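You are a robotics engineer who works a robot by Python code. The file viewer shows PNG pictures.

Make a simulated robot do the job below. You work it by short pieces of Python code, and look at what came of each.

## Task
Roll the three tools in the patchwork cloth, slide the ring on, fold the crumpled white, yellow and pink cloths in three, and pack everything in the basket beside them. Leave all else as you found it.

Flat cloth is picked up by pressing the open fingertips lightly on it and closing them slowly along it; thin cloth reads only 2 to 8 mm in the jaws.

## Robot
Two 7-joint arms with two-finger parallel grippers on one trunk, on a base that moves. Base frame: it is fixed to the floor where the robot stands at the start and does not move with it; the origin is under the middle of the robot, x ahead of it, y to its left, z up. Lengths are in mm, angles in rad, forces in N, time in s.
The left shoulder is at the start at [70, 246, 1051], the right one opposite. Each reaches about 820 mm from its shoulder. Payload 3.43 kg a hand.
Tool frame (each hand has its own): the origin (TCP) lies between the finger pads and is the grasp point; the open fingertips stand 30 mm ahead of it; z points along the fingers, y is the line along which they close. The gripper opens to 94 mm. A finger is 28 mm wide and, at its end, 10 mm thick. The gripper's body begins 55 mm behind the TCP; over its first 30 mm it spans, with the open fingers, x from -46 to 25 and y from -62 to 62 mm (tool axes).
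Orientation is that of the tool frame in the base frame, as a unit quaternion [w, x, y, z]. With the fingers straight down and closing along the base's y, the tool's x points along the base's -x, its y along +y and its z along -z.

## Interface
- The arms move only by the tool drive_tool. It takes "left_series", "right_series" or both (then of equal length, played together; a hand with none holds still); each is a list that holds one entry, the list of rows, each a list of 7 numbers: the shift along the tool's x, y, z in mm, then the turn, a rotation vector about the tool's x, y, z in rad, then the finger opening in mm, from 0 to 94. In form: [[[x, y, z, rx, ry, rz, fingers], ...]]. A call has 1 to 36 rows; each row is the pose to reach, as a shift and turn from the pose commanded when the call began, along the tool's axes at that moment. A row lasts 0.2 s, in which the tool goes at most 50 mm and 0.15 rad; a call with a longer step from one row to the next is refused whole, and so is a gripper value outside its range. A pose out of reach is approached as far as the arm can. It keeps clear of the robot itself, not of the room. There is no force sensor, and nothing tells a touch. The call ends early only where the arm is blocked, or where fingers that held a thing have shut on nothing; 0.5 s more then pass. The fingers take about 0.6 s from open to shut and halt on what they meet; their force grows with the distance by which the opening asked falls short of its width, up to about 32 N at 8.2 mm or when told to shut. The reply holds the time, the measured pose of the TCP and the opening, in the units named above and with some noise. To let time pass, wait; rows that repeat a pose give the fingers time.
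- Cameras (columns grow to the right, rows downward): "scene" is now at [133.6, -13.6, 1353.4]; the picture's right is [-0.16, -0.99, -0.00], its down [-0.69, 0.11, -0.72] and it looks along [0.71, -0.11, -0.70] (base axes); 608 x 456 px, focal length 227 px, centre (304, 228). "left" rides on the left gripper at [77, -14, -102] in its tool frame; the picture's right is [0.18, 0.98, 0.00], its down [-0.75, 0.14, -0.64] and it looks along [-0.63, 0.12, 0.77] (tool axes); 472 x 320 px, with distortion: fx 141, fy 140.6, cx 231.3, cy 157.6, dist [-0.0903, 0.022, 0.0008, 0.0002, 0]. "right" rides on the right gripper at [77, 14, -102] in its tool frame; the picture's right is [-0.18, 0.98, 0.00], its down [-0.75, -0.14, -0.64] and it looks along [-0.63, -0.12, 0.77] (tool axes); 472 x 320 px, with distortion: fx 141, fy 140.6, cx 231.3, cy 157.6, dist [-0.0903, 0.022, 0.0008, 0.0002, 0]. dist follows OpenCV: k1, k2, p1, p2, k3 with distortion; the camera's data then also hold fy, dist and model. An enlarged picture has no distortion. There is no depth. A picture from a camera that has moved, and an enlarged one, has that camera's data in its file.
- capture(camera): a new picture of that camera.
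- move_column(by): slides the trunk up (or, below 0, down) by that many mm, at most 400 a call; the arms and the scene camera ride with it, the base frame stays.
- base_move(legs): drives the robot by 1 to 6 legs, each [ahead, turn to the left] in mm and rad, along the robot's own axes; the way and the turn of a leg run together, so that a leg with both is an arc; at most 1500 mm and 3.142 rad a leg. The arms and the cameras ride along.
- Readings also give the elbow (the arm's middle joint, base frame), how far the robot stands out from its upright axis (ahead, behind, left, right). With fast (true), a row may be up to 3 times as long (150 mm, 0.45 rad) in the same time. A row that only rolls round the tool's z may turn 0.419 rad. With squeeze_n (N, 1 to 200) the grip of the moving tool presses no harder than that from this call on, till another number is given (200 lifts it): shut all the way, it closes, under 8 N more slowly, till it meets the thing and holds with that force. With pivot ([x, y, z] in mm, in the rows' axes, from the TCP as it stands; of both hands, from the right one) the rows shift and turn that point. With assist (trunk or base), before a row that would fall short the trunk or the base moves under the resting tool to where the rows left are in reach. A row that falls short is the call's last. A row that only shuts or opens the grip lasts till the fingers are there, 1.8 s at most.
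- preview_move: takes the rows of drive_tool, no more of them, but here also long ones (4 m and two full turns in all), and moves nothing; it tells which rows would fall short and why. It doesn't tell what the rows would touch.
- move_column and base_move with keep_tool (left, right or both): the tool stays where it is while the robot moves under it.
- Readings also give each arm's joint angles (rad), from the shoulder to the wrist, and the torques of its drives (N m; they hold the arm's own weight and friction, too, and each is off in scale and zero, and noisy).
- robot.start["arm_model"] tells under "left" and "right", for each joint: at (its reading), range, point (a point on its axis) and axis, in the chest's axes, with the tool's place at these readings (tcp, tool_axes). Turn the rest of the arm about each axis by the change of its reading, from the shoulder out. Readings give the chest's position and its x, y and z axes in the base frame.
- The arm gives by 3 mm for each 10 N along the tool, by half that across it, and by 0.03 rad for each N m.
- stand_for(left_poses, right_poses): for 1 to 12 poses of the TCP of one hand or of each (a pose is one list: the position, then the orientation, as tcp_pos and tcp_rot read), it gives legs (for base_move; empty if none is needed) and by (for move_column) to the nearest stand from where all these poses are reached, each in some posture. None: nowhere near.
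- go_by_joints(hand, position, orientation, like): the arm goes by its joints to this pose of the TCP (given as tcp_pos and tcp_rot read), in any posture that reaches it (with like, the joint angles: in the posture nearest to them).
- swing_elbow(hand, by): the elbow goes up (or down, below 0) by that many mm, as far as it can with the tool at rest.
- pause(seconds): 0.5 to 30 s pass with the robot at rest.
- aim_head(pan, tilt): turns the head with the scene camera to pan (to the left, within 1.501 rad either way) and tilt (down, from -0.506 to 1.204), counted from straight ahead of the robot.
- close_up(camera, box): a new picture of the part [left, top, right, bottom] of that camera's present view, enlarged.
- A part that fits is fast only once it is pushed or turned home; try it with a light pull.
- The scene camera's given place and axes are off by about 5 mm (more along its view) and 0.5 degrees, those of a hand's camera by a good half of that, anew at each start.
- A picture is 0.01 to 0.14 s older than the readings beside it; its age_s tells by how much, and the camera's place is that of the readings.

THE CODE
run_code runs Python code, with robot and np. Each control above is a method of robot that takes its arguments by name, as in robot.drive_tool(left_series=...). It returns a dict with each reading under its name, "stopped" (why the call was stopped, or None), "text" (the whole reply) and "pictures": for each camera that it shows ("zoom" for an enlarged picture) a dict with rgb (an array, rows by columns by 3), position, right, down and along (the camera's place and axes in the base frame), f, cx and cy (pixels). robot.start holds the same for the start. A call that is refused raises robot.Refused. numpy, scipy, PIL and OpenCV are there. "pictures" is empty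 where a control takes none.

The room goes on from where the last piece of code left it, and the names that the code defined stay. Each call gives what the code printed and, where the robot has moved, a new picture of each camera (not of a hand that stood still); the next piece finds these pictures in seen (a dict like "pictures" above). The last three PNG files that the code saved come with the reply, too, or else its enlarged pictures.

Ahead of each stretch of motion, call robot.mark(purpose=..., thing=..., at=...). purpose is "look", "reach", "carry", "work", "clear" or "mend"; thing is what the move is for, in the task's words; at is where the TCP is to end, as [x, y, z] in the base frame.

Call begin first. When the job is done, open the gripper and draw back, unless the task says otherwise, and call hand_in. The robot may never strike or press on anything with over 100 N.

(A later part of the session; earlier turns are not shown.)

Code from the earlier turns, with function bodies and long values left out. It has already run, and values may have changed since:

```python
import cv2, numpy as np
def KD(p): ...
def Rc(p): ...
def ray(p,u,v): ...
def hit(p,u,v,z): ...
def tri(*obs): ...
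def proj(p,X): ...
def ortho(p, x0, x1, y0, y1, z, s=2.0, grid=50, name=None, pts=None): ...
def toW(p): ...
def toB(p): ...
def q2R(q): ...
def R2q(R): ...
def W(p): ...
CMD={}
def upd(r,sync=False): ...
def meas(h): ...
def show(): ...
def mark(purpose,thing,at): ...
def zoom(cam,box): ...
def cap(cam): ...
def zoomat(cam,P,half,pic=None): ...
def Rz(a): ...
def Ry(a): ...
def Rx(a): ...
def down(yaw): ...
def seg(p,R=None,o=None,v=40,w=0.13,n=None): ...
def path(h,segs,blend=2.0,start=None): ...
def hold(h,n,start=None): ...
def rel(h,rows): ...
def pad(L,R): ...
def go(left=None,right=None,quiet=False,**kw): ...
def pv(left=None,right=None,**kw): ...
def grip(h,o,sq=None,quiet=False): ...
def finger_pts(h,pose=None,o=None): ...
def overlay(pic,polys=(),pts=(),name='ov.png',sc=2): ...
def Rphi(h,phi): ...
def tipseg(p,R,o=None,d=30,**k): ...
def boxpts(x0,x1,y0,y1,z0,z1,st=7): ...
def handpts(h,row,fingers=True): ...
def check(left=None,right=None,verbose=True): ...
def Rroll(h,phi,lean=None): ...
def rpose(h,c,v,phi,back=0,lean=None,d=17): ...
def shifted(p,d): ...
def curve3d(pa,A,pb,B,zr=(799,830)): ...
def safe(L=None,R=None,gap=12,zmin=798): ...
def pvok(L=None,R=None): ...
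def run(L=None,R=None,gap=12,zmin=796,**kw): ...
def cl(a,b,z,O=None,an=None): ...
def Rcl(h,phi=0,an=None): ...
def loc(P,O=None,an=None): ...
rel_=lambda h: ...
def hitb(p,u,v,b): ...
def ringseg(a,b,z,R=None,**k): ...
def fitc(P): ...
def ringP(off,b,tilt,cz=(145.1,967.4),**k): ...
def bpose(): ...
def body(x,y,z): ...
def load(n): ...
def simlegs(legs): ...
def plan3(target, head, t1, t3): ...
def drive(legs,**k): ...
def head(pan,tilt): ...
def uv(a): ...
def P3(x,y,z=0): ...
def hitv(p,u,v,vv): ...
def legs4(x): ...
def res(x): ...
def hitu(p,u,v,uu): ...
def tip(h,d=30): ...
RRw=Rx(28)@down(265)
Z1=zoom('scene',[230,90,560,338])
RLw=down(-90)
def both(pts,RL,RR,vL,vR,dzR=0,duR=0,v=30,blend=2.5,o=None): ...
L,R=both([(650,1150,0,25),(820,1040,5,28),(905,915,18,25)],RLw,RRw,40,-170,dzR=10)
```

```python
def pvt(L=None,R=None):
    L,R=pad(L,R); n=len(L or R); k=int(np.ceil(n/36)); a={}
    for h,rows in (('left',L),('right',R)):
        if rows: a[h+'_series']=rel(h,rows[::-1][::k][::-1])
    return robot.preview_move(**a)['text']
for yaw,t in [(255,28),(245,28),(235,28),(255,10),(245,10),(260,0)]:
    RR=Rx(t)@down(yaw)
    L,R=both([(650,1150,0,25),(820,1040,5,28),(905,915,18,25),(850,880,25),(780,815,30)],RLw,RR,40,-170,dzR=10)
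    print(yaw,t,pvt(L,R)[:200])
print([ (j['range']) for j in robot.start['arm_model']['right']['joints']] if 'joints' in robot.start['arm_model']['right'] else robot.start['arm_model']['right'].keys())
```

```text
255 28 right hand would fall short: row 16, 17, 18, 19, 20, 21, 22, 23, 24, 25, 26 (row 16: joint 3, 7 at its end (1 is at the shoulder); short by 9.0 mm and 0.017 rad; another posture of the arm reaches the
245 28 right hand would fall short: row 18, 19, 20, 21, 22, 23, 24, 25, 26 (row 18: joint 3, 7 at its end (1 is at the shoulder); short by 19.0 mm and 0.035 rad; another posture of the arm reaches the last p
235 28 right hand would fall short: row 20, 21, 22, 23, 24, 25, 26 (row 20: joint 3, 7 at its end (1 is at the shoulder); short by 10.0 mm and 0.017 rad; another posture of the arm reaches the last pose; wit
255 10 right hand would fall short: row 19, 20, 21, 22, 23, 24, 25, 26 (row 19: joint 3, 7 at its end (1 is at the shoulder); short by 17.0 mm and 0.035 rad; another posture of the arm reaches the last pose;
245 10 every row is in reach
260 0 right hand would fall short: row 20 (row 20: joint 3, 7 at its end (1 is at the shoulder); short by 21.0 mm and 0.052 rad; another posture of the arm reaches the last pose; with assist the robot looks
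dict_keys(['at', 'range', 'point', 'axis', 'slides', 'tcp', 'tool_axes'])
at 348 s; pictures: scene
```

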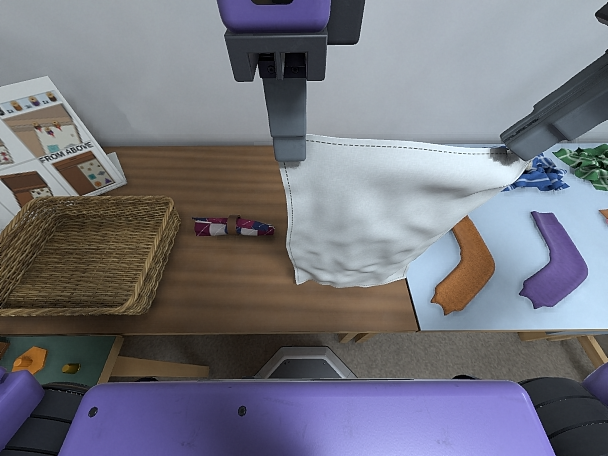

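```python
def both(pts,RL,RR,vL,vR,dzR=0,duR=0,v=30,blend=2.5,o=None,kR=1):
    SL=[];SR=[]; pl=tip('left'); prev=np.array([pl[0],pl[2]])
    for q in pts:
        u,z,phi=q[:3]; sp=q[3] if len(q)>3 else v
        n=max(np.linalg.norm(np.array([u,z])-prev)/sp,1); prev=np.array([u,z])
        SL.append(tipseg([u,vL,z],Ry(-phi)@RL,o,n=n,v=48,w=0.145)); SR.append(tipseg([u+duR,vR,z+dzR],Ry(-phi*kR)@RR,o,n=n,v=48,w=0.145))
    return pad(path('left',SL,blend),path('right',SR,blend))
for yaw,t,k in [(255,15,0),(250,15,0.5),(250,10,0),(245,15,0.5),(245,20,0)]:
    RR=Rx(t)@down(yaw)
    L,R=both([(650,1150,0,25),(820,1040,5,28),(905,915,18,25),(850,880,25),(780,815,30)],RLw,RR,40,-170,dzR=10,kR=k)
    print(yaw,t,k,pvt(L,R)[:150])
print(robot.start['arm_model']['right']['range'])
```

```text
255 15 0 every row is in reach
250 15 0.5 every row is in reach
250 10 0 every row is in reach
245 15 0.5 every row is in reach
245 20 0 every row is in reach
[[-1.15192, 2.96706], [-0.40143, 2.56563], [-2.56563, 2.56563], [0.03491, 2.51327], [-2.86234, 2.86234], [-2.86234, 2.86234], [-3.00197, 3.00197]]
at 348 s; pictures: scene
```

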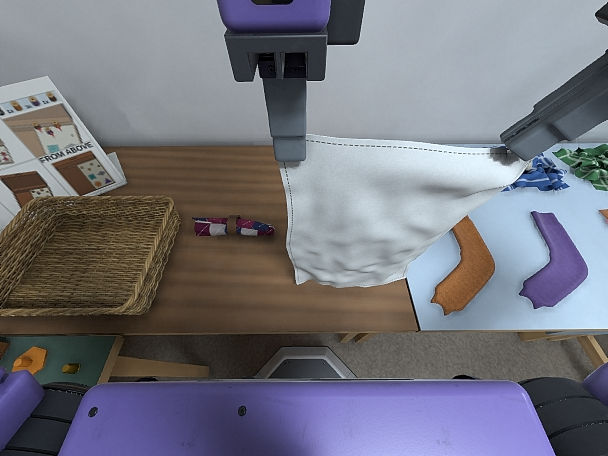

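```python
RRw=Rx(15)@down(252)
mark('work','white cloth (lay down for first fold)',[895,40,945])
L,R=both([(650,1150,0,25),(820,1040,5,28),(905,915,18,25)],RLw,RRw,40,-171,dzR=10,kR=0)
run(L,R)
PS=cap('scene'); PL=cap('left'); PR=cap('right')
Z1=zoom('scene',[240,130,440,280])
```

```text
rows 20 min gap 99 @6 lowest L 912 R 921
NOTE ["left joints allow a turn about the tool's z of: [2.793, -3.665]", "right joints allow a turn about the tool's z of: [6.283, 0.0]"]
t 352.3 stopped None base [247.9  15.7] -0.0 chest z 1054.2
left [894.6  38.2 942.4] err [-1.1 -1.8 -1.1] aerr 0.006 open 1.8 q [1.94, 0.14, 1.17, 1.08, -0.89, -1.48, -0.25] elb [ 594.  270. 1148.]
right [ 903.9 -179.2  954.4] err [-1.1 -0.5  0.4] aerr 0.004 open 1.8 q [1.33, 0.26, 2.56, 0.86, -1.16, -2.52, -3.02] elb [ 599. -291. 1010.]
at 352 s; pictures: scene, right, left, 614_zoom.png
```

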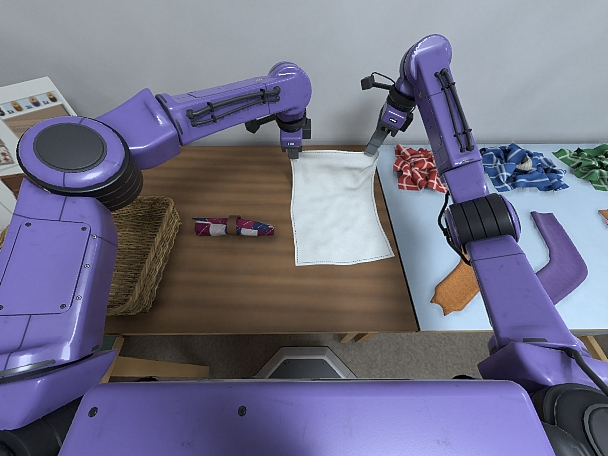

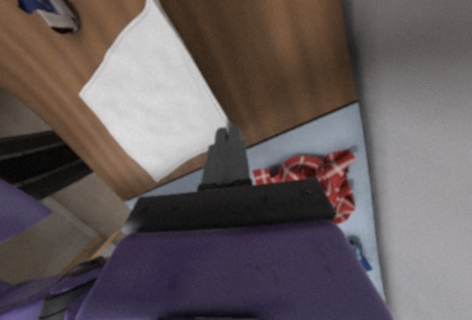

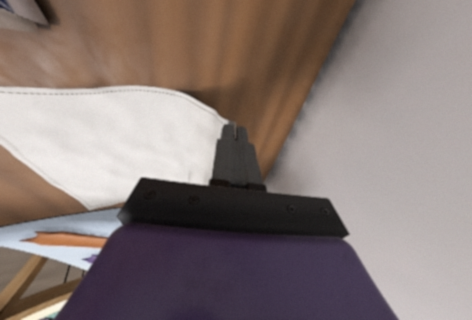

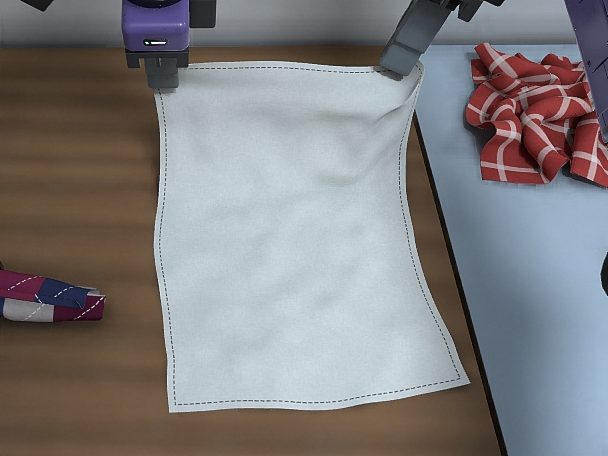

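```python
print('near',[hit(Z1,a,b,802).round() for a,b in [(169,412),(240,408),(320,410),(400,397),(470,382)]])
print('left',[hit(Z1,a,b,802).round() for a,b in [(166,350),(158,290),(153,245),(159,200)]])
print('right',[hit(Z1,a,b,802).round() for a,b in [(450,335),(425,280),(413,230)]])
print('top',[hitu(Z1,a,b,905).round() for a,b in [(178,62),(280,61),(370,66),(423,66)]])
ZLa=zoom('left',[0,40,260,216])
ZRa=zoom('right',[60,0,300,163])
O=ortho(PS,560,1000,-260,110,802,s=2.0,name='o1.png')
```

```text
near [array([616.,  33., 802.]), array([619., -27., 802.]), array([617., -95., 802.]), array([ 629., -165.,  802.]), array([ 643., -228.,  802.])]
left [array([676.,  36., 802.]), array([741.,  45., 802.]), array([795.,  51., 802.]), array([854.,  47., 802.])]
right [array([ 690., -221.,  802.]), array([ 751., -210.,  802.]), array([ 813., -209.,  802.])]
top [array([905.,  25., 933.]), array([905., -69., 934.]), array([ 905., -153.,  928.]), array([ 905., -202.,  928.])]
at 352 s; pictures: o1.png
```

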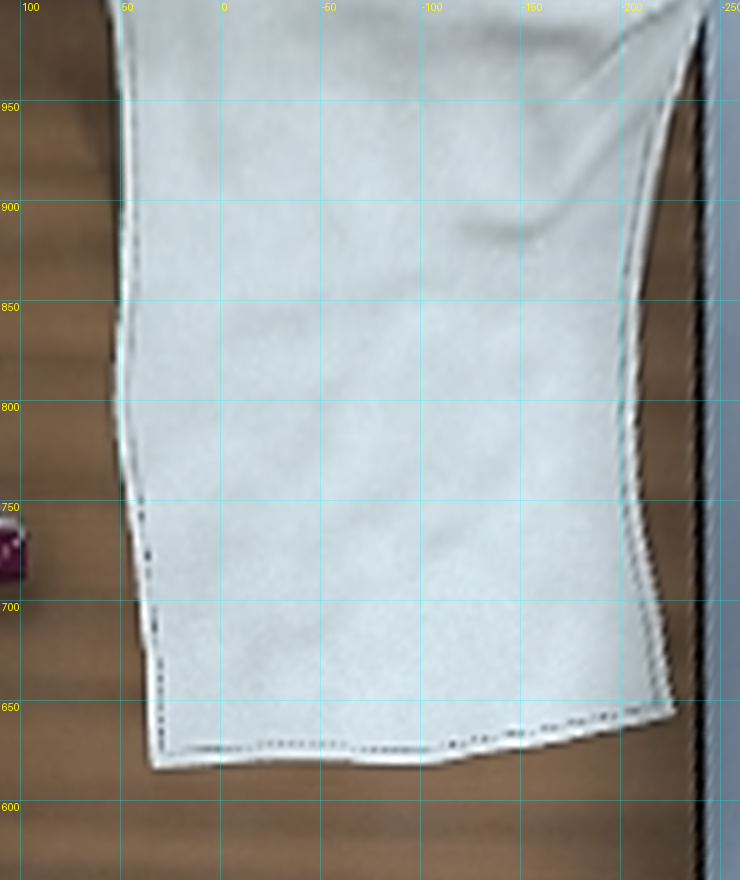

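```python
mark('work','white cloth (first fold)',[762,38,841])
L,R=both([(850,890,24,18),(800,848,30,18),(778,815,30,12)],RLw,RRw,37,-174,dzR=-2,duR=-11,kR=0.5,blend=2)
print(pvt(L,R)); run(L,R)
PS=cap('scene'); PL=cap('left'); PR=cap('right')
Z1=zoom('scene',[255,140,425,268])
O=ortho(PS,560,1000,-260,110,805,s=1.6,name='o1.png')
```

```text
every row is in reach
rows 13 min gap 100 @4 lowest L 810 R 807
NOTE ["left joints allow a turn about the tool's z of: [3.316, -2.618]", "right joints allow a turn about the tool's z of: [6.109, 0.0]"]
t 355.3 stopped None base [247.9  15.7] -0.0 chest z 1053.1
left [762.5  35.7 841.3] err [-0.5 -1.3  0.3] aerr 0.011 open 1.8 q [2.07, 0.28, 0.95, 1.88, -1.51, -1.14, 0.43] elb [ 578.  314. 1174.]
right [ 759.2 -181.7  842.8] err [-0.3  0.1  1.8] aerr 0.006 open 1.8 q [0.65, 0.78, 2.56, 1.97, -1.41, -1.98, -3.01] elb [ 468. -427.  896.]
at 355 s; pictures: scene, right, left, o1.png
```

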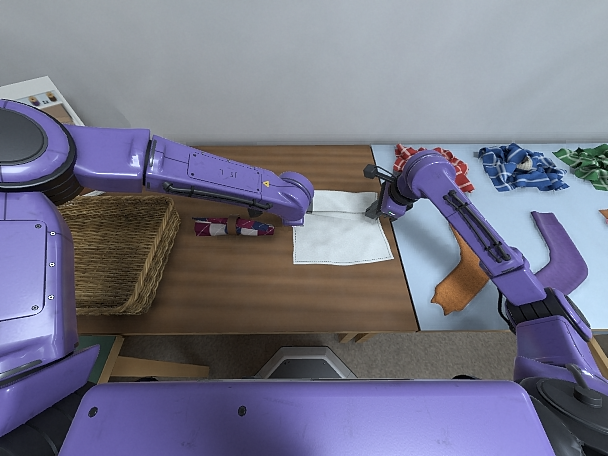

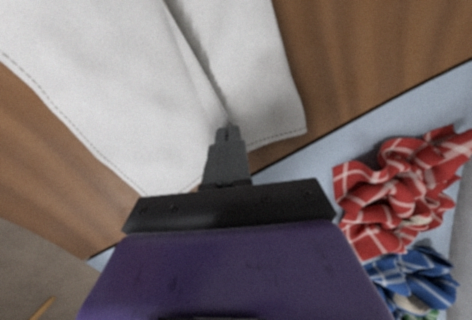

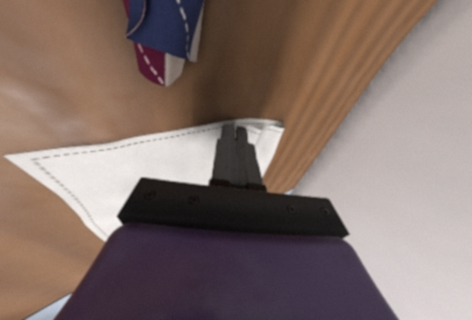

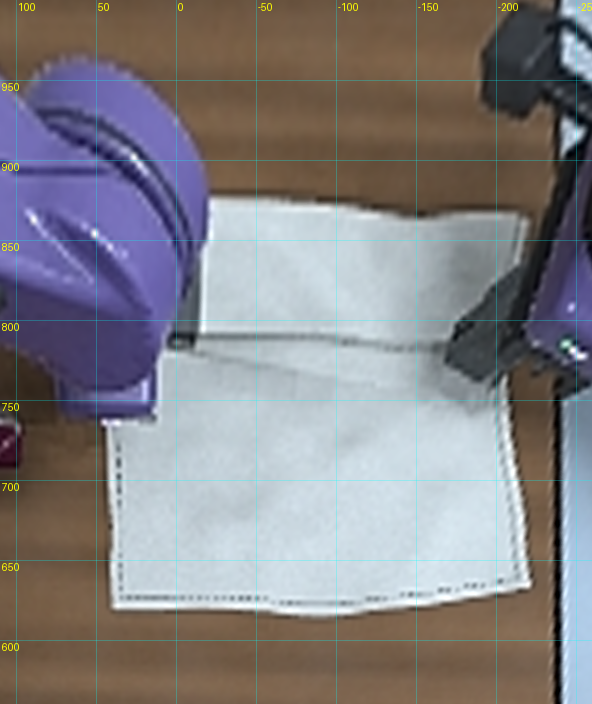

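```python
ZLa=zoom('left',[190,90,300,165]); ZRa=zoom('right',[150,10,320,160]); Z1=zoom('scene',[295,170,400,249])
print(hit(PL,284,122,804),hit(PL,4,155,802),hit(PR,305,131,804))
```

```text
[874.4  37.6 804. ] [617.8  37.6 802. ] [ 850.8 -215.   804. ]
at 355 s; pictures: 626_zoom.png, 627_zoom.png, 628_zoom.png
```

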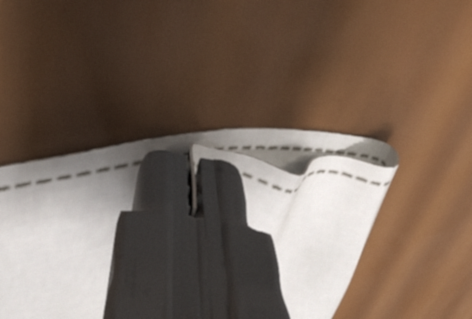

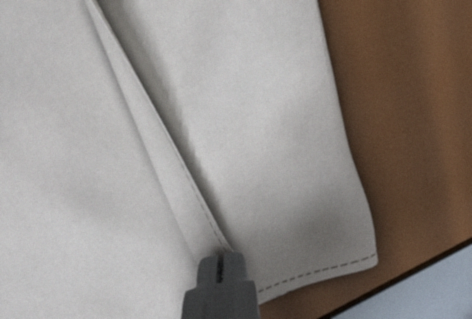

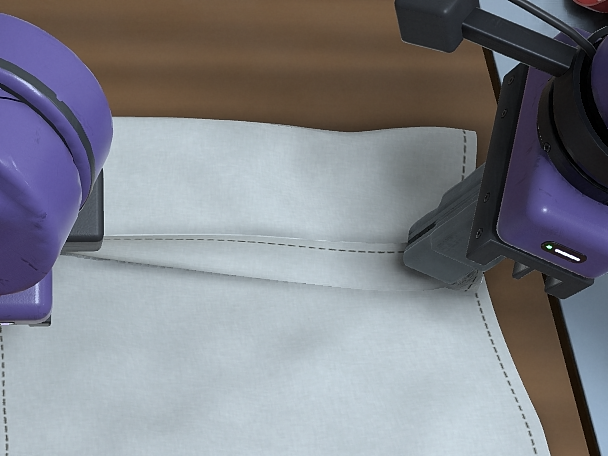

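```python
print('hook',[hit(Z1,a,b,806).round() for a,b in [(80,257),(200,272),(300,281),(400,290),(470,290)]])
print('fold',[hit(Z1,a,b,806).round() for a,b in [(115,117),(250,122),(350,131),(420,126),(476,131)]])
curve3d(Z1,[(230,234),(320,240),(400,244)],ZRa,[(60,-45),(88,0),(150,108),(228,248)],zr=(800,860))
print([hit(ZRa,a,b,805).round() for a,b in [(316,0),(352,165),(378,262),(262,302),(150,165),(195,262)]])
print([hit(PS,a,b,802).round() for a,b in [(293,264),(340,265),(393,258)]])
```

```text
hook [array([776.,  -3., 806.]), array([766., -64., 806.]), array([ 760., -114.,  806.]), array([ 754., -163.,  806.]), array([ 754., -199.,  806.])]
fold [array([873., -24., 806.]), array([869., -98., 806.]), array([ 862., -152.,  806.]), array([ 865., -191.,  806.]), array([ 861., -221.,  806.])]
(230, 234) [769.2 -76.4 833. ] 0.6
(320, 240) [ 771.1 -122.   825.5] 1.8
(400, 244) [ 772.6 -163.2  820. ] 3.0
[array([861., -85., 805.]), array([ 855., -157.,  805.]), array([ 852., -216.,  805.]), array([ 777., -203.,  805.]), array([ 758., -108.,  805.]), array([ 753., -162.,  805.])]
[array([619.,  40., 802.]), array([616., -81., 802.]), array([ 635., -222.,  802.])]
at 355 s; pictures: none, as the robot has not moved
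```

```python
mark('work','white cloth (first fold)',[752,37,841])
RL1=Ry(-30)@RLw; RR1=Ry(-18)@Rx(15)@down(243)
L=path('left',[tipseg([767,37,815],RL1,0,n=3)],1)
R=path('right',[tipseg([738,-176,814],RR1,0,n=3)],1)
run(L,R)
mark('clear','white cloth',[715,37,880])
L=path('left',[tipseg([763,37,815],RL1,14,n=2),tipseg([748,37,824],RL1,16,n=1.5),tipseg([722,35,860],RL1,24,n=1.5)],1)
R=path('right',[tipseg([733,-176,814],RR1,14,n=2),tipseg([720,-178,820],RR1,16,n=1.5),tipseg([700,-185,858],Ry(-14)@Rx(12)@down(233),24,n=1.5)],1)
s0=L[-1]; s1=R[-1]
L2=path('left',[tipseg([626,22,850],down(-90),32,n=7)],2,start=s0)
R2=path('right',[tipseg([665,-195,875],down(170),32,w=0.145),tipseg([640,-204,850],down(100),32,w=0.145)],2,start=s1)
L,R=pad(L,R); L2,R2=pad(L2,R2)
print(pvt(L+L2,R+R2)); check(L+L2,R+R2)
```

```text
rows 4 min gap 102 @0 lowest L 810 R 807
NOTE ["left joints allow a turn about the tool's z of: [3.491, -2.443]", "right joints allow a turn about the tool's z of: [5.76, 0.0]"]
t 356.7 stopped None base [247.9  15.7] -0.0 chest z 1054.2
left [751.   35.4 841.9] err [-1.  -1.6  0.9] aerr 0.005 open 1.8 q [2.08, 0.27, 0.94, 1.92, -1.51, -1.16, 0.48] elb [ 576.  313. 1179.]
right [ 728.4 -183.2  843.3] err [-0.6  0.5  1.7] aerr 0.011 open 1.8 q [0.64, 0.96, 2.5, 2.13, -1.46, -1.78, -2.87] elb [ 442. -461.  924.]
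every row is in reach
rows 26 min gap 103 @16 lowest L 807 R 807
at 357 s; pictures: scene, right, left
```

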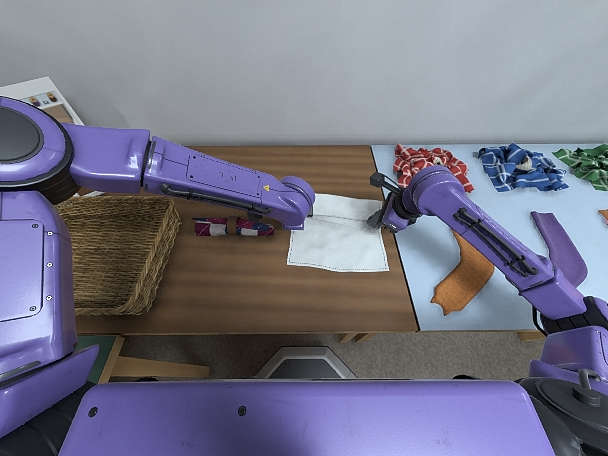

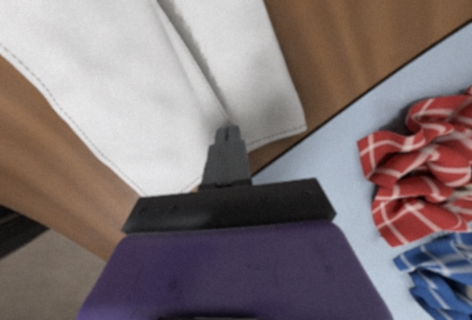

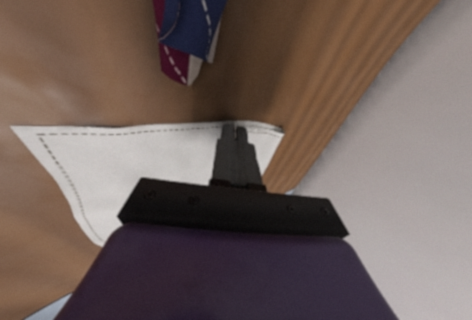

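```python
PS=cap('scene'); PL=cap('left'); PR=cap('right')
ZLa=zoom('left',[190,90,300,165]); ZRa=zoom('right',[150,10,320,160]); Z1=zoom('scene',[280,180,405,274])
print([hit(PS,a,b,802).round() for a,b in [(287,265),(340,271),(389,270)]])
```

```text
[array([617.,  55., 802.]), array([600., -80., 802.]), array([ 602., -205.,  802.])]
at 357 s; pictures: 636_zoom.png, 637_zoom.png, 638_zoom.png
```

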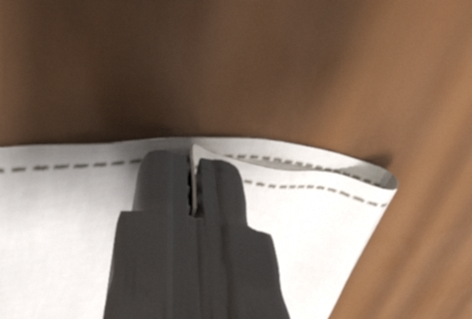

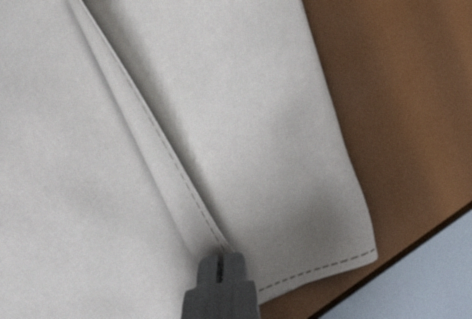

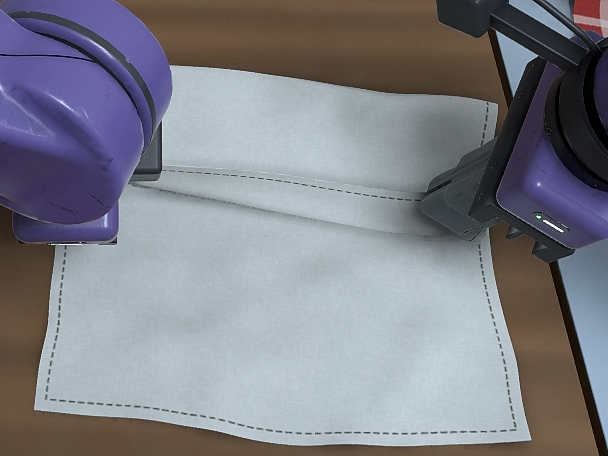

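```python
mark('mend','white cloth (first fold)',[912,38,930])
RRw=Rx(15)@down(245)
L,R=both([(785,865,26,16),(860,905,22,22),(923,903,22,18)],RLw,RRw,38,-175,dzR=0,duR=-10,kR=0.3,blend=2)
print(pvt(L,R)); run(L,R)
PS=cap('scene'); PL=cap('left'); PR=cap('right')
Z1=zoom('scene',[255,140,425,268])
print(hit(PL,4,155,802))
O=ortho(PS,560,1000,-260,110,802,s=1.6,name='o1.png')
```

```text
every row is in reach
rows 13 min gap 108 @0 lowest L 814 R 811
NOTE ["left joints allow a turn about the tool's z of: [2.793, -3.665]", "right joints allow a turn about the tool's z of: [6.283, 0.0]"]
t 359.9 stopped None base [247.9  15.7] -0.0 chest z 1053.2
left [910.9  36.8 931. ] err [-0.9 -1.2  0.2] aerr 0.008 open 1.8 q [1.92, 0.12, 1.13, 1.06, -0.98, -1.38, -0.27] elb [ 595.  266. 1142.]
right [ 907.  -182.9  933.1] err [-2.7 -0.2  1.3] aerr 0.004 open 1.8 q [1.22, 0.32, 2.56, 1.03, -1.3, -2.34, -3.01] elb [ 588. -311.  981.]
[662.9 -39.9 802. ]
at 360 s; pictures: scene, right, left, o1.png
```

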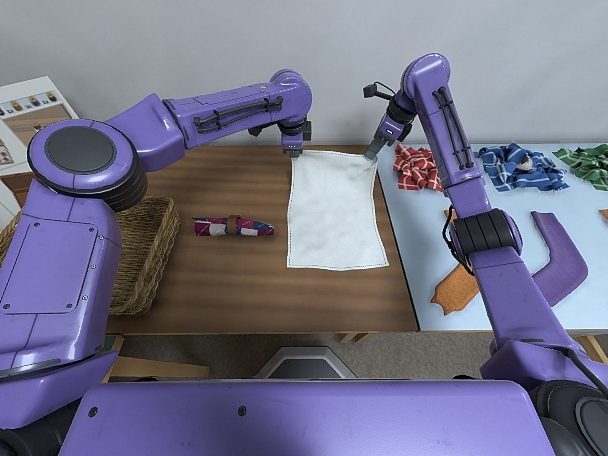

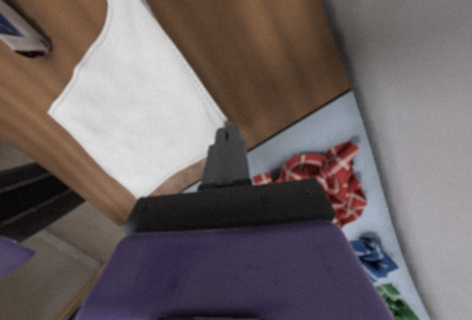

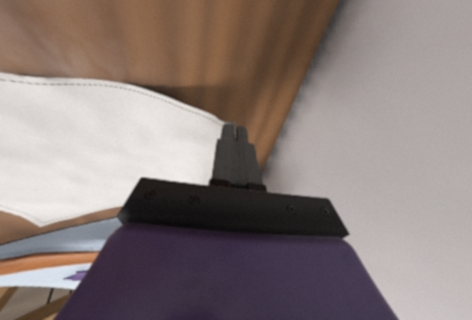

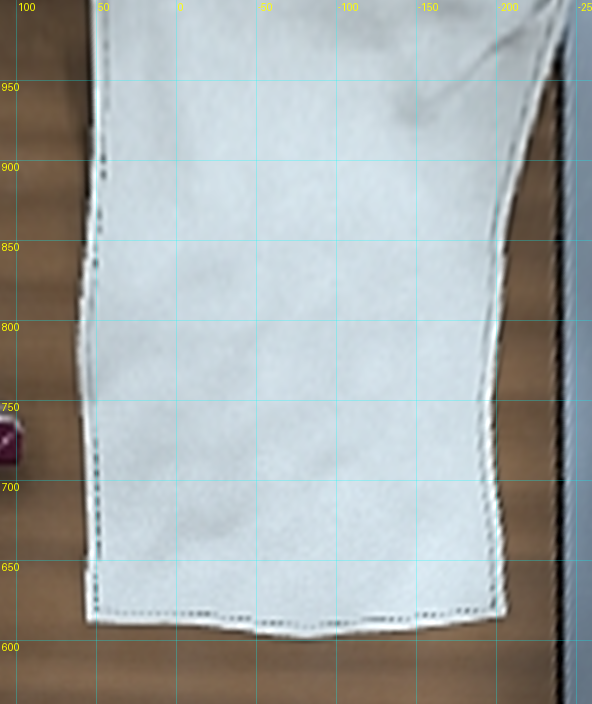

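```python
mark('work','white cloth (first fold)',[762,38,846])
arc=[(882+103*np.cos(np.radians(a)),802+103*np.sin(np.radians(a)),ph,16) for a,ph in [(90,22),(115,24),(140,27),(160,30)]]
L,R=both([(938,903,24,10),(938,903,24,10)]+arc+[(778,820,30,10)],RLw,RRw,40,-174,dzR=0,duR=-4,kR=0.4,blend=1.2)
print(pvt(L,R))
```

```text
right hand would fall short: row 1, 2, 3, 4 (row 1: joint 3, 7 at its end (1 is at the shoulder); short by 8.0 mm and 0.017 rad; another posture of the arm reaches the last pose; with assist the robot looks for a place from which the rows are in reach)
at 360 s; pictures: scene
```

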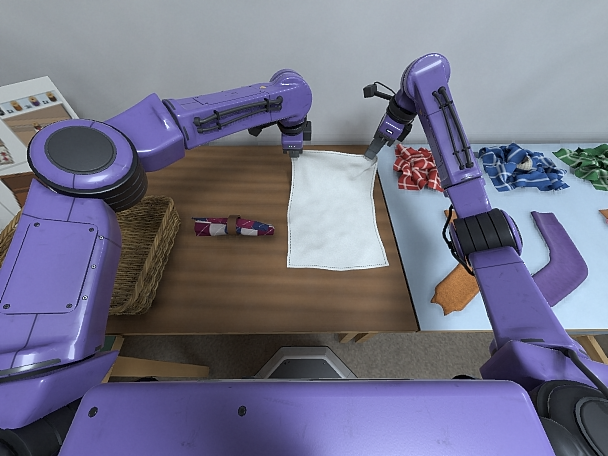

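```python
RRw=Rx(12)@down(238)
L,R=both([(938,903,24,10),(938,903,24,10)]+arc+[(778,820,30,10)],RLw,RRw,40,-174,dzR=0,duR=-6,kR=0.4,blend=1.2)
t=pvt(L,R); print(t)
if 'every' in t:
    run(L,R)
    PS=cap('scene'); PL=cap('left'); PR=cap('right')
    ZLa=zoom('left',[190,90,300,165]); Z1=zoom('scene',[280,175,405,269])
    O=ortho(PS,560,950,-260,110,804,s=1.6,name='o1.png')
    from PIL import Image
    Image.fromarray(Z1['rgb']).save('z1.png'); Image.fromarray(ZLa['rgb']).save('z2.png')
```

```text
every row is in reach
rows 17 min gap 112 @0 lowest L 815 R 815
NOTE ["left joints allow a turn about the tool's z of: [3.316, -2.618]", "right joints allow a turn about the tool's z of: [5.76, -0.349]"]
t 363.8 stopped None base [247.9  15.7] -0.0 chest z 1053.4
left [761.9  39.2 846.4] err [-1.1 -0.8  0.4] aerr 0.010 open 1.8 q [2.09, 0.29, 0.94, 1.9, -1.5, -1.14, 0.43] elb [ 575.  317. 1179.]
right [ 765.4 -180.   849.2] err [-0.5  0.2  0.5] aerr 0.002 open 1.8 q [1.02, 0.92, 2.16, 1.91, -1.3, -1.81, -2.75] elb [ 491. -450.  965.]
at 364 s; pictures: scene, right, left, o1.png, z1.png, z2.png
```

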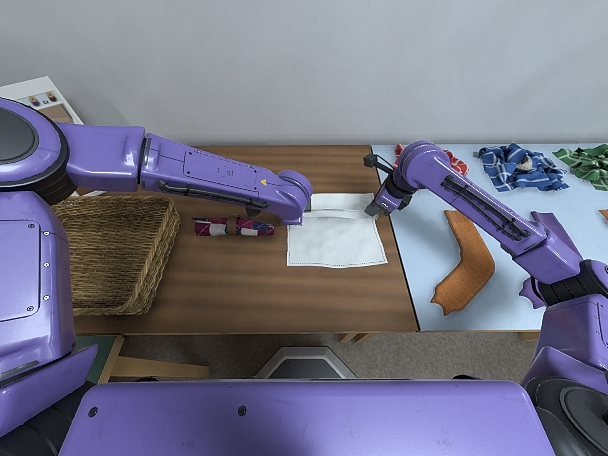

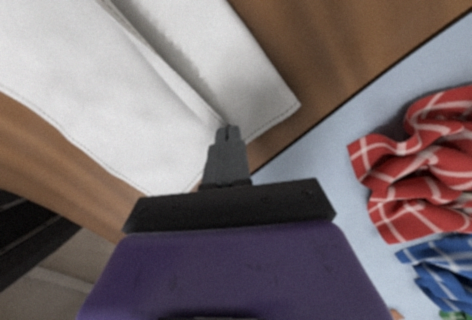

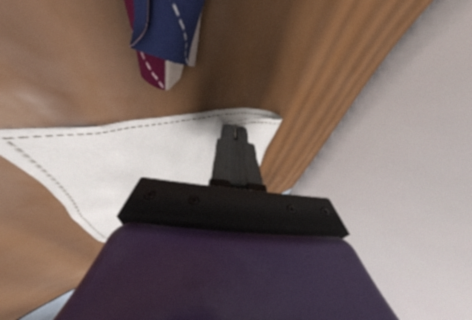

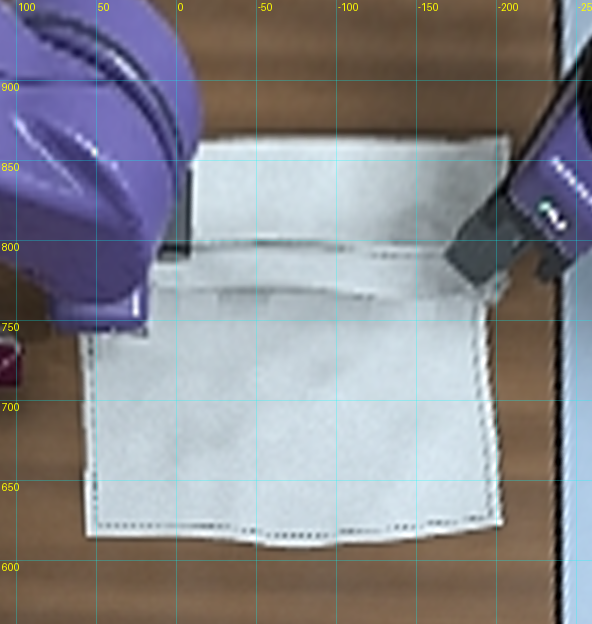

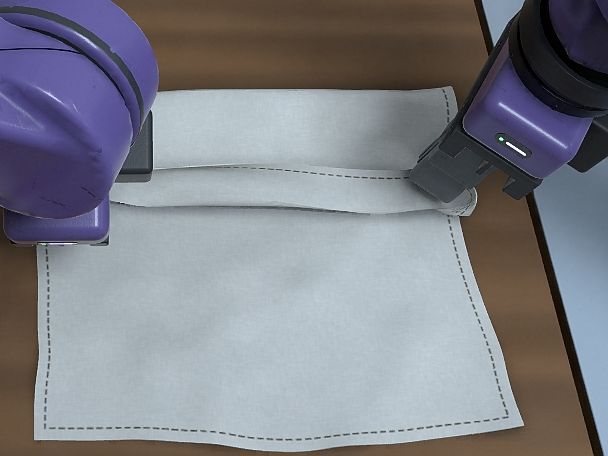

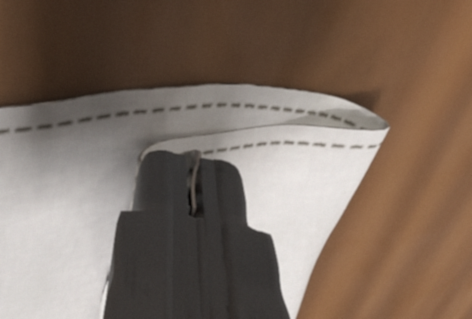

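```python
mark('work','white cloth (first fold)',[741,40,846])
L,R=both([(768,825,32,8),(756,821,35,8)],RLw,RRw,41,-173,dzR=1,duR=-11,kR=0.6,blend=1)
run(L,R)
PS=cap('scene'); PL=cap('left'); PR=cap('right')
ZLa=zoom('left',[190,90,300,165]); Z1=zoom('scene',[280,175,405,269])
print([hit(Z1,a,b,802).round() for a,b in [(35,440),(300,452),(523,425)]])
```

```text
rows 4 min gap 113 @1 lowest L 815 R 815
NOTE ["left joints allow a turn about the tool's z of: [3.665, -2.269]", "right joints allow a turn about the tool's z of: [5.76, -0.175]"]
t 365.2 stopped None base [247.9  15.7] -0.0 chest z 1053.5
left [738.1  39.9 846.1] err [-0.7 -1.1  0.5] aerr 0.007 open 1.8 q [2.14, 0.27, 0.91, 2.02, -1.63, -1.17, 0.64] elb [ 570.  313. 1191.]
right [ 734.1 -179.5  850.3] err [-0.4 -0.3  0.9] aerr 0.002 open 1.8 q [0.97, 1.08, 2.13, 2.15, -1.49, -1.61, -2.74] elb [ 457. -477.  976.]
[array([615.,  55., 802.]), array([607., -85., 802.]), array([ 622., -205.,  802.])]
at 365 s; pictures: scene, right, left, 663_zoom.png, 664_zoom.png
```

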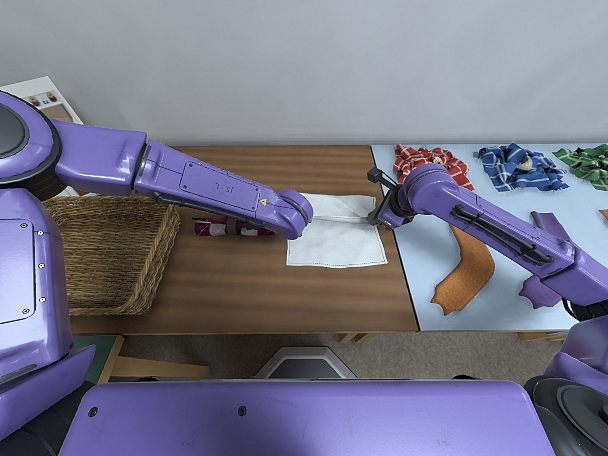

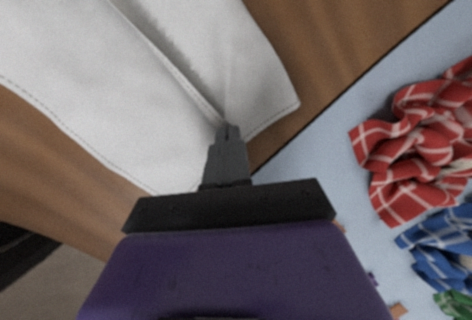

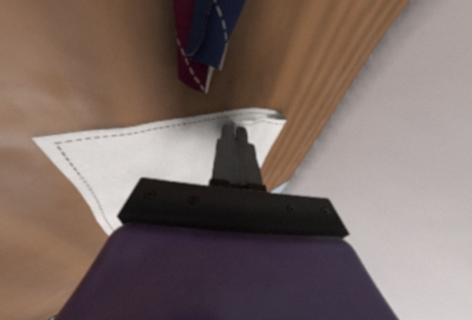

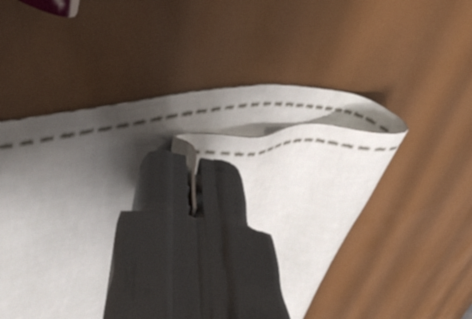

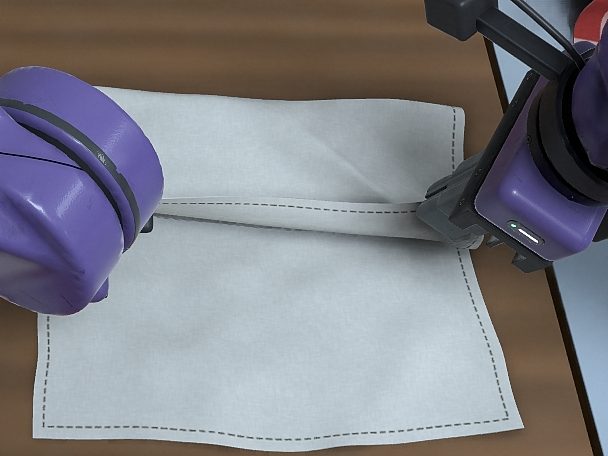

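```python
mark('mend','white cloth (first fold)',[752,40,841])
L,R=both([(810,866,28,20),(875,898,22,22),(908,893,22,14),(860,878,26,16),(810,842,32,16),(769,816,35,12)],RLw,RRw,42,-172,dzR=0,duR=-5,kR=0.4,blend=1.5)
t=pvt(L,R); print(t)
if 'every' in t:
    run(L,R)
    PS=cap('scene'); PL=cap('left'); PR=cap('right')
    ZLa=zoom('left',[190,90,300,165]); Z1=zoom('scene',[280,175,405,269])
    O=ortho(PS,560,950,-260,110,804,s=1.6,name='o1.png')
    Image.fromarray(Z1['rgb']).save('z1.png'); Image.fromarray(ZLa['rgb']).save('z2.png')
```

```text
every row is in reach
rows 22 min gap 114 @0 lowest L 810 R 811
NOTE ["left joints allow a turn about the tool's z of: [3.491, -2.443]", "right joints allow a turn about the tool's z of: [5.76, -0.175]"]
t 370.1 stopped None base [247.9  15.7] -0.0 chest z 1052.9
left [750.9  41.  841.2] err [-0.9 -1.   0.6] aerr 0.003 open 1.8 q [2.12, 0.26, 0.9, 1.98, -1.64, -1.14, 0.6] elb [ 571.  310. 1187.]
right [ 756.7 -178.1  845.2] err [-0.2  0.2  0.7] aerr 0.006 open 1.8 q [1.03, 0.97, 2.1, 1.97, -1.34, -1.73, -2.76] elb [ 483. -458.  972.]
at 370 s; pictures: scene, right, left, o1.png, z1.png, z2.png
```

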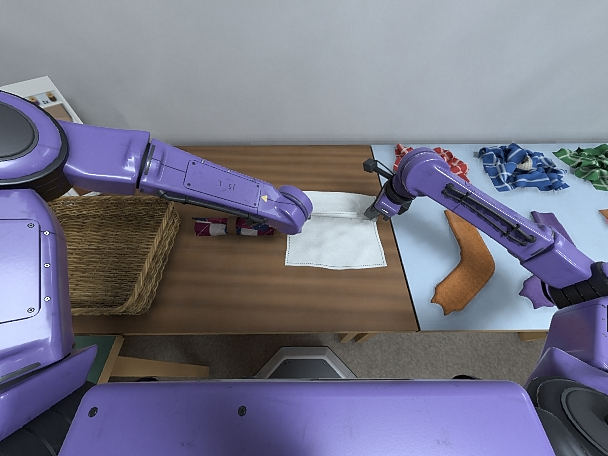

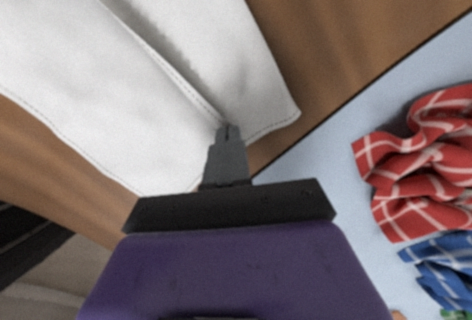

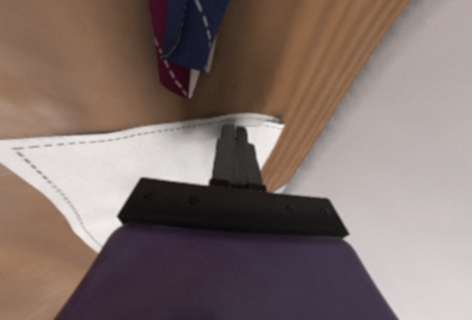

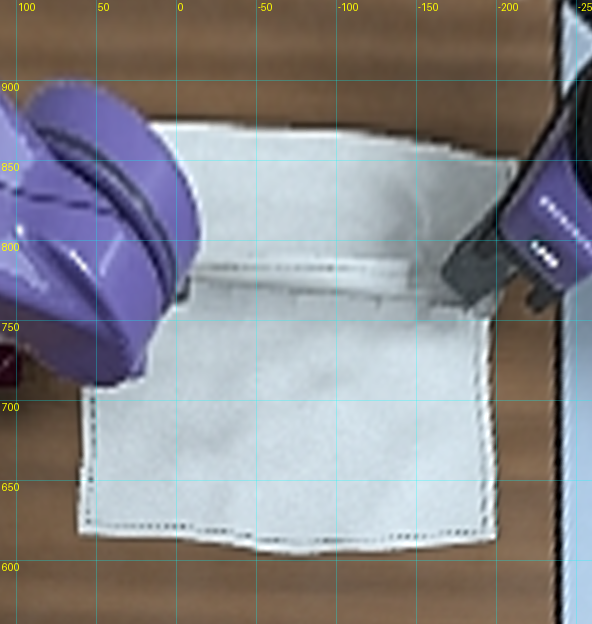

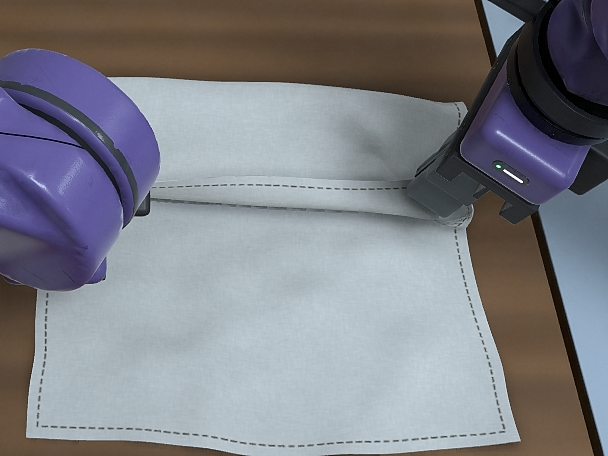

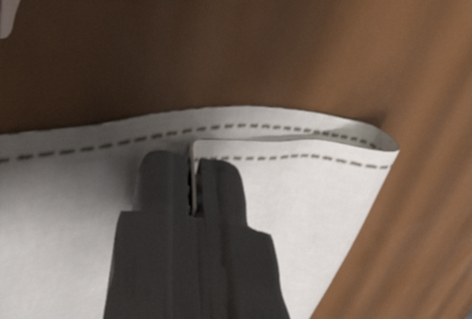

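```python
mark('clear','white cloth',[700,42,875])
RL1=CMD['left'][1]; RR1=CMD['right'][1]
L=path('left',[tipseg([763,42,817],RL1,14,n=2),tipseg([742,42,818],RL1,14,n=2),tipseg([715,42,848],Ry(-28)@RLw,20,n=1.5)],1)
R=path('right',[tipseg([758,-173,816],RR1,14,n=2),tipseg([736,-175,816],RR1,14,n=2),tipseg([712,-178,848],Ry(-10)@Rx(9)@down(230),20,n=1.5)],1)
L,R=pad(L,R)
R2=path('right',[tipseg([665,-184,870],down(165),30,w=0.145),tipseg([622,-183,838],down(92),30,w=0.145)],2,start=R[-1])
L2=path('left',[tipseg([670,43,866],Ry(-12)@RLw,30,n=5),tipseg([625,44,838],down(-90),30,n=6)],2,start=L[-1])
L2,R2=pad(L2,R2)
print(pvt(L+L2,R+R2))
run(L,R,quiet=True)
mark('reach','white cloth (near corners)',[625,44,868])
run(L2,R2)
PS=cap('scene'); PL=cap('left'); PR=cap('right')
Z1=zoom('scene',[270,175,410,280])
O=ortho(PS,560,950,-260,110,804,s=1.6,name='o1.png')
Image.fromarray(Z1['rgb']).save('z1.png')
```

```text
every row is in reach
rows 7 min gap 122 @0 lowest L 807 R 810
NOTE ["left joints allow a turn about the tool's z of: [3.491, -2.967]", "right joints allow a turn about the tool's z of: [5.585, -0.698]"]
rows 19 min gap 113 @9 lowest L 838 R 838
NOTE ["left joints allow a turn about the tool's z of: [4.189, -3.84]", "right joints allow a turn about the tool's z of: [2.967, -3.665]"]
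t 376.4 stopped None base [247.9  15.7] -0.0 chest z 1052.7
left [623.9  43.3 868.6] err [-1.1 -0.7  0.6] aerr 0.005 open 29.5 q [2.15, 0.39, 1.06, 2.06, -0.8, -1.32, 0.24] elb [ 558.  344. 1194.]
right [ 621.8 -183.6  868.5] err [-0.2 -0.6  0.5] aerr 0.003 open 29.8 q [1.57, 1.12, 1.59, 2.31, -0.93, -1.93, 0.2] elb [ 468. -482. 1054.]
at 376 s; pictures: scene, right, left, o1.png, z1.png
```

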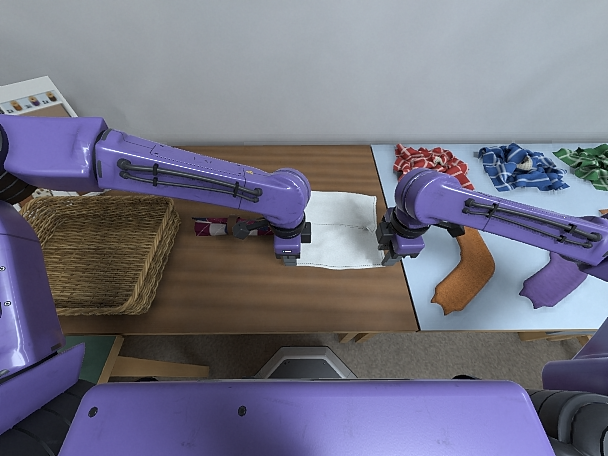

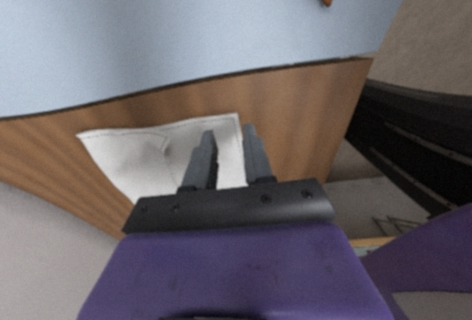

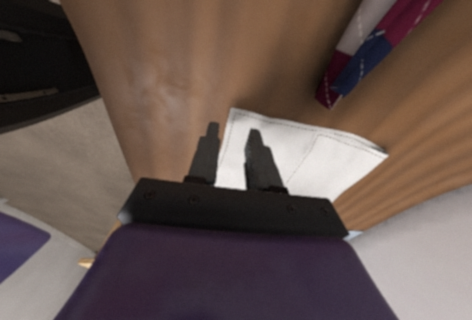

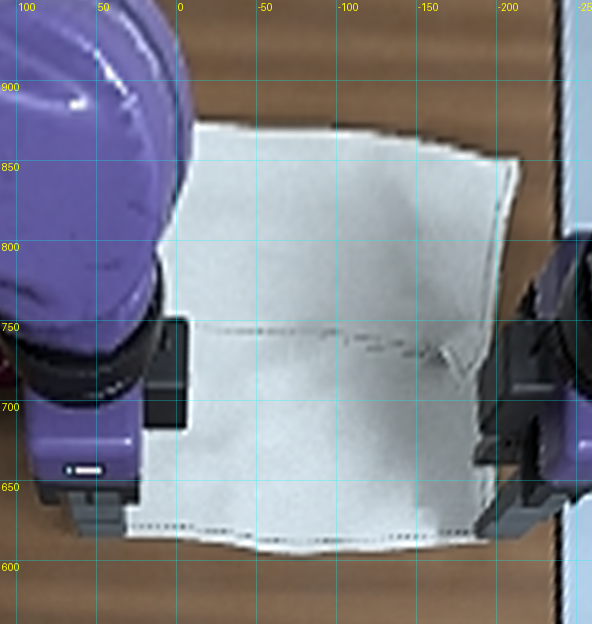

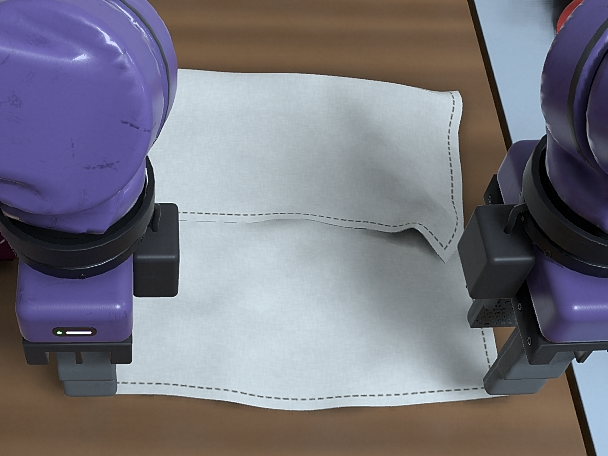

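```python
print(hit(PL,231,108,802),hit(PR,238,113,802),hit(PL,388,155,804),hit(PR,77,134,804))
def pinch_rows(h,p,dirn,o=30,z=829.3,shift=12,n=6):
    p=np.array([p[0],p[1],z]); d=np.array([dirn[0],dirn[1],0.])
    A=path(h,[seg(p+[0,0,8],None,o,v=18),seg(p,None,o,v=6)],1)
    B=path(h,[seg(p+d*shift,None,0,n=n)],0.3,start=A[-1])
    return A,B
mark('reach','white cloth (near corners)',[635,44,829])
AL,BL=pinch_rows('left',(623,44),(1,0)); AR,BR=pinch_rows('right',(620,-182),(1,0),z=828.8)
AL,AR=pad(AL,AR)
run(AL+BL,AR+BR,squeeze_n=20)
PL=cap('left'); PR=cap('right'); ZLa=zoom('left',[180,90,290,165]); ZRa=zoom('right',[175,90,285,165])
```

```text
[620.4  59.7 802. ] [ 612.9 -192.   802. ] [887.   37.1 804. ] [ 846.5 -201.8  804. ]
rows 12 min gap 114 @3 lowest L 799 R 799
NOTE ["left joints allow a turn about the tool's z of: [3.665, -3.665]", "right joints allow a turn about the tool's z of: [2.967, -3.665]"]
t 379.2 stopped None base [247.9  15.7] -0.0 chest z 1053.0
left [633.   43.4 831.3] err [-2.  -0.6  2. ] aerr 0.003 open 0.0 q [2.08, 0.36, 1.02, 2.02, -0.91, -1.25, 0.23] elb [ 571.  336. 1175.]
right [ 630.9 -182.2  830.5] err [-1.1 -0.2  1.7] aerr 0.002 open 0.0 q [1.47, 1.1, 1.57, 2.27, -1.08, -1.85, 0.15] elb [ 474. -479. 1037.]
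at 379 s; pictures: scene, right, left, 689_zoom.png, 690_zoom.png
```

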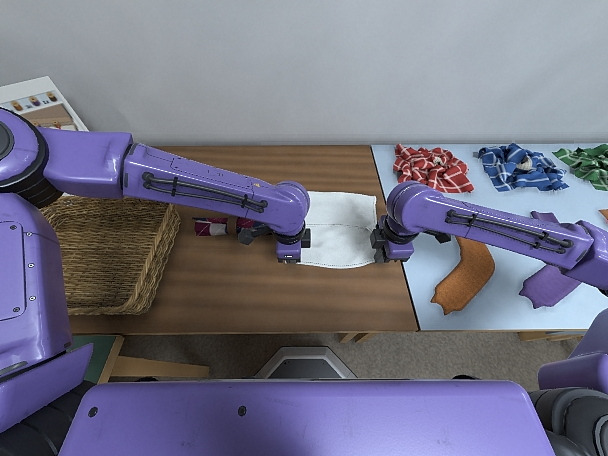

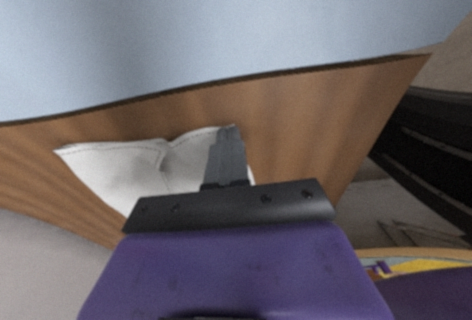

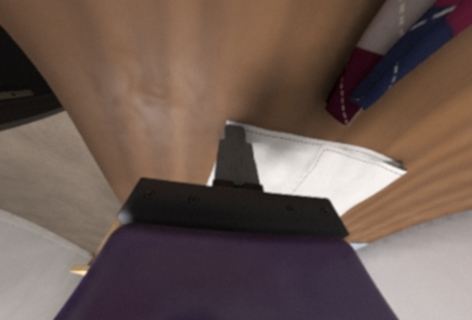

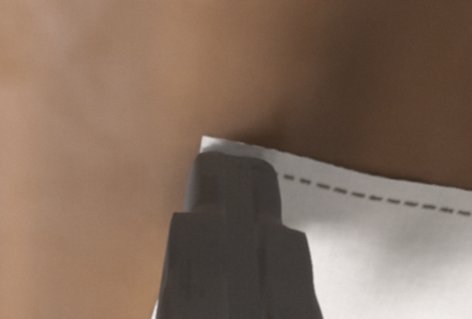

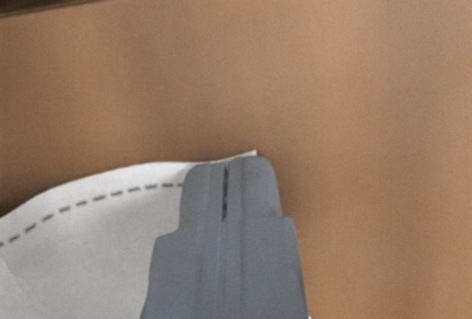

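```python
print(hit(ZLa,203,137,801.5),hit(ZLa,470,190,801.5),hit(ZLa,157,303,801.5))
print(hit(ZRa,257,151,801.5),hit(ZRa,308,317,801.5))
PS=cap('scene'); Z1=zoom('scene',[270,205,410,310])
print([hit(Z1,a,b,801.5).round() for a,b in [(160,262),(300,276),(440,262)]])
print(meas('left'),meas('right'))
```

```text
[625.8  59.1 801.5] [696.7  57.1 801.5] [620.9   3.2 801.5]
[ 626.  -194.4  801.5] [ 617.9 -137.   801.5]
[array([615.,   4., 802.]), array([606., -78., 802.]), array([ 614., -162.,  802.])]
(array([633. ,  43.4, 831.3]), array([[ 0.,  1.,  0.],
       [ 1., -0., -0.],
       [-0.,  0., -1.]])) (array([ 630.9, -182.2,  830.5]), array([[ 0., -1.,  0.],
       [-1., -0.,  0.],
       [-0., -0., -1.]]))
at 379 s; pictures: 693_zoom.png
```

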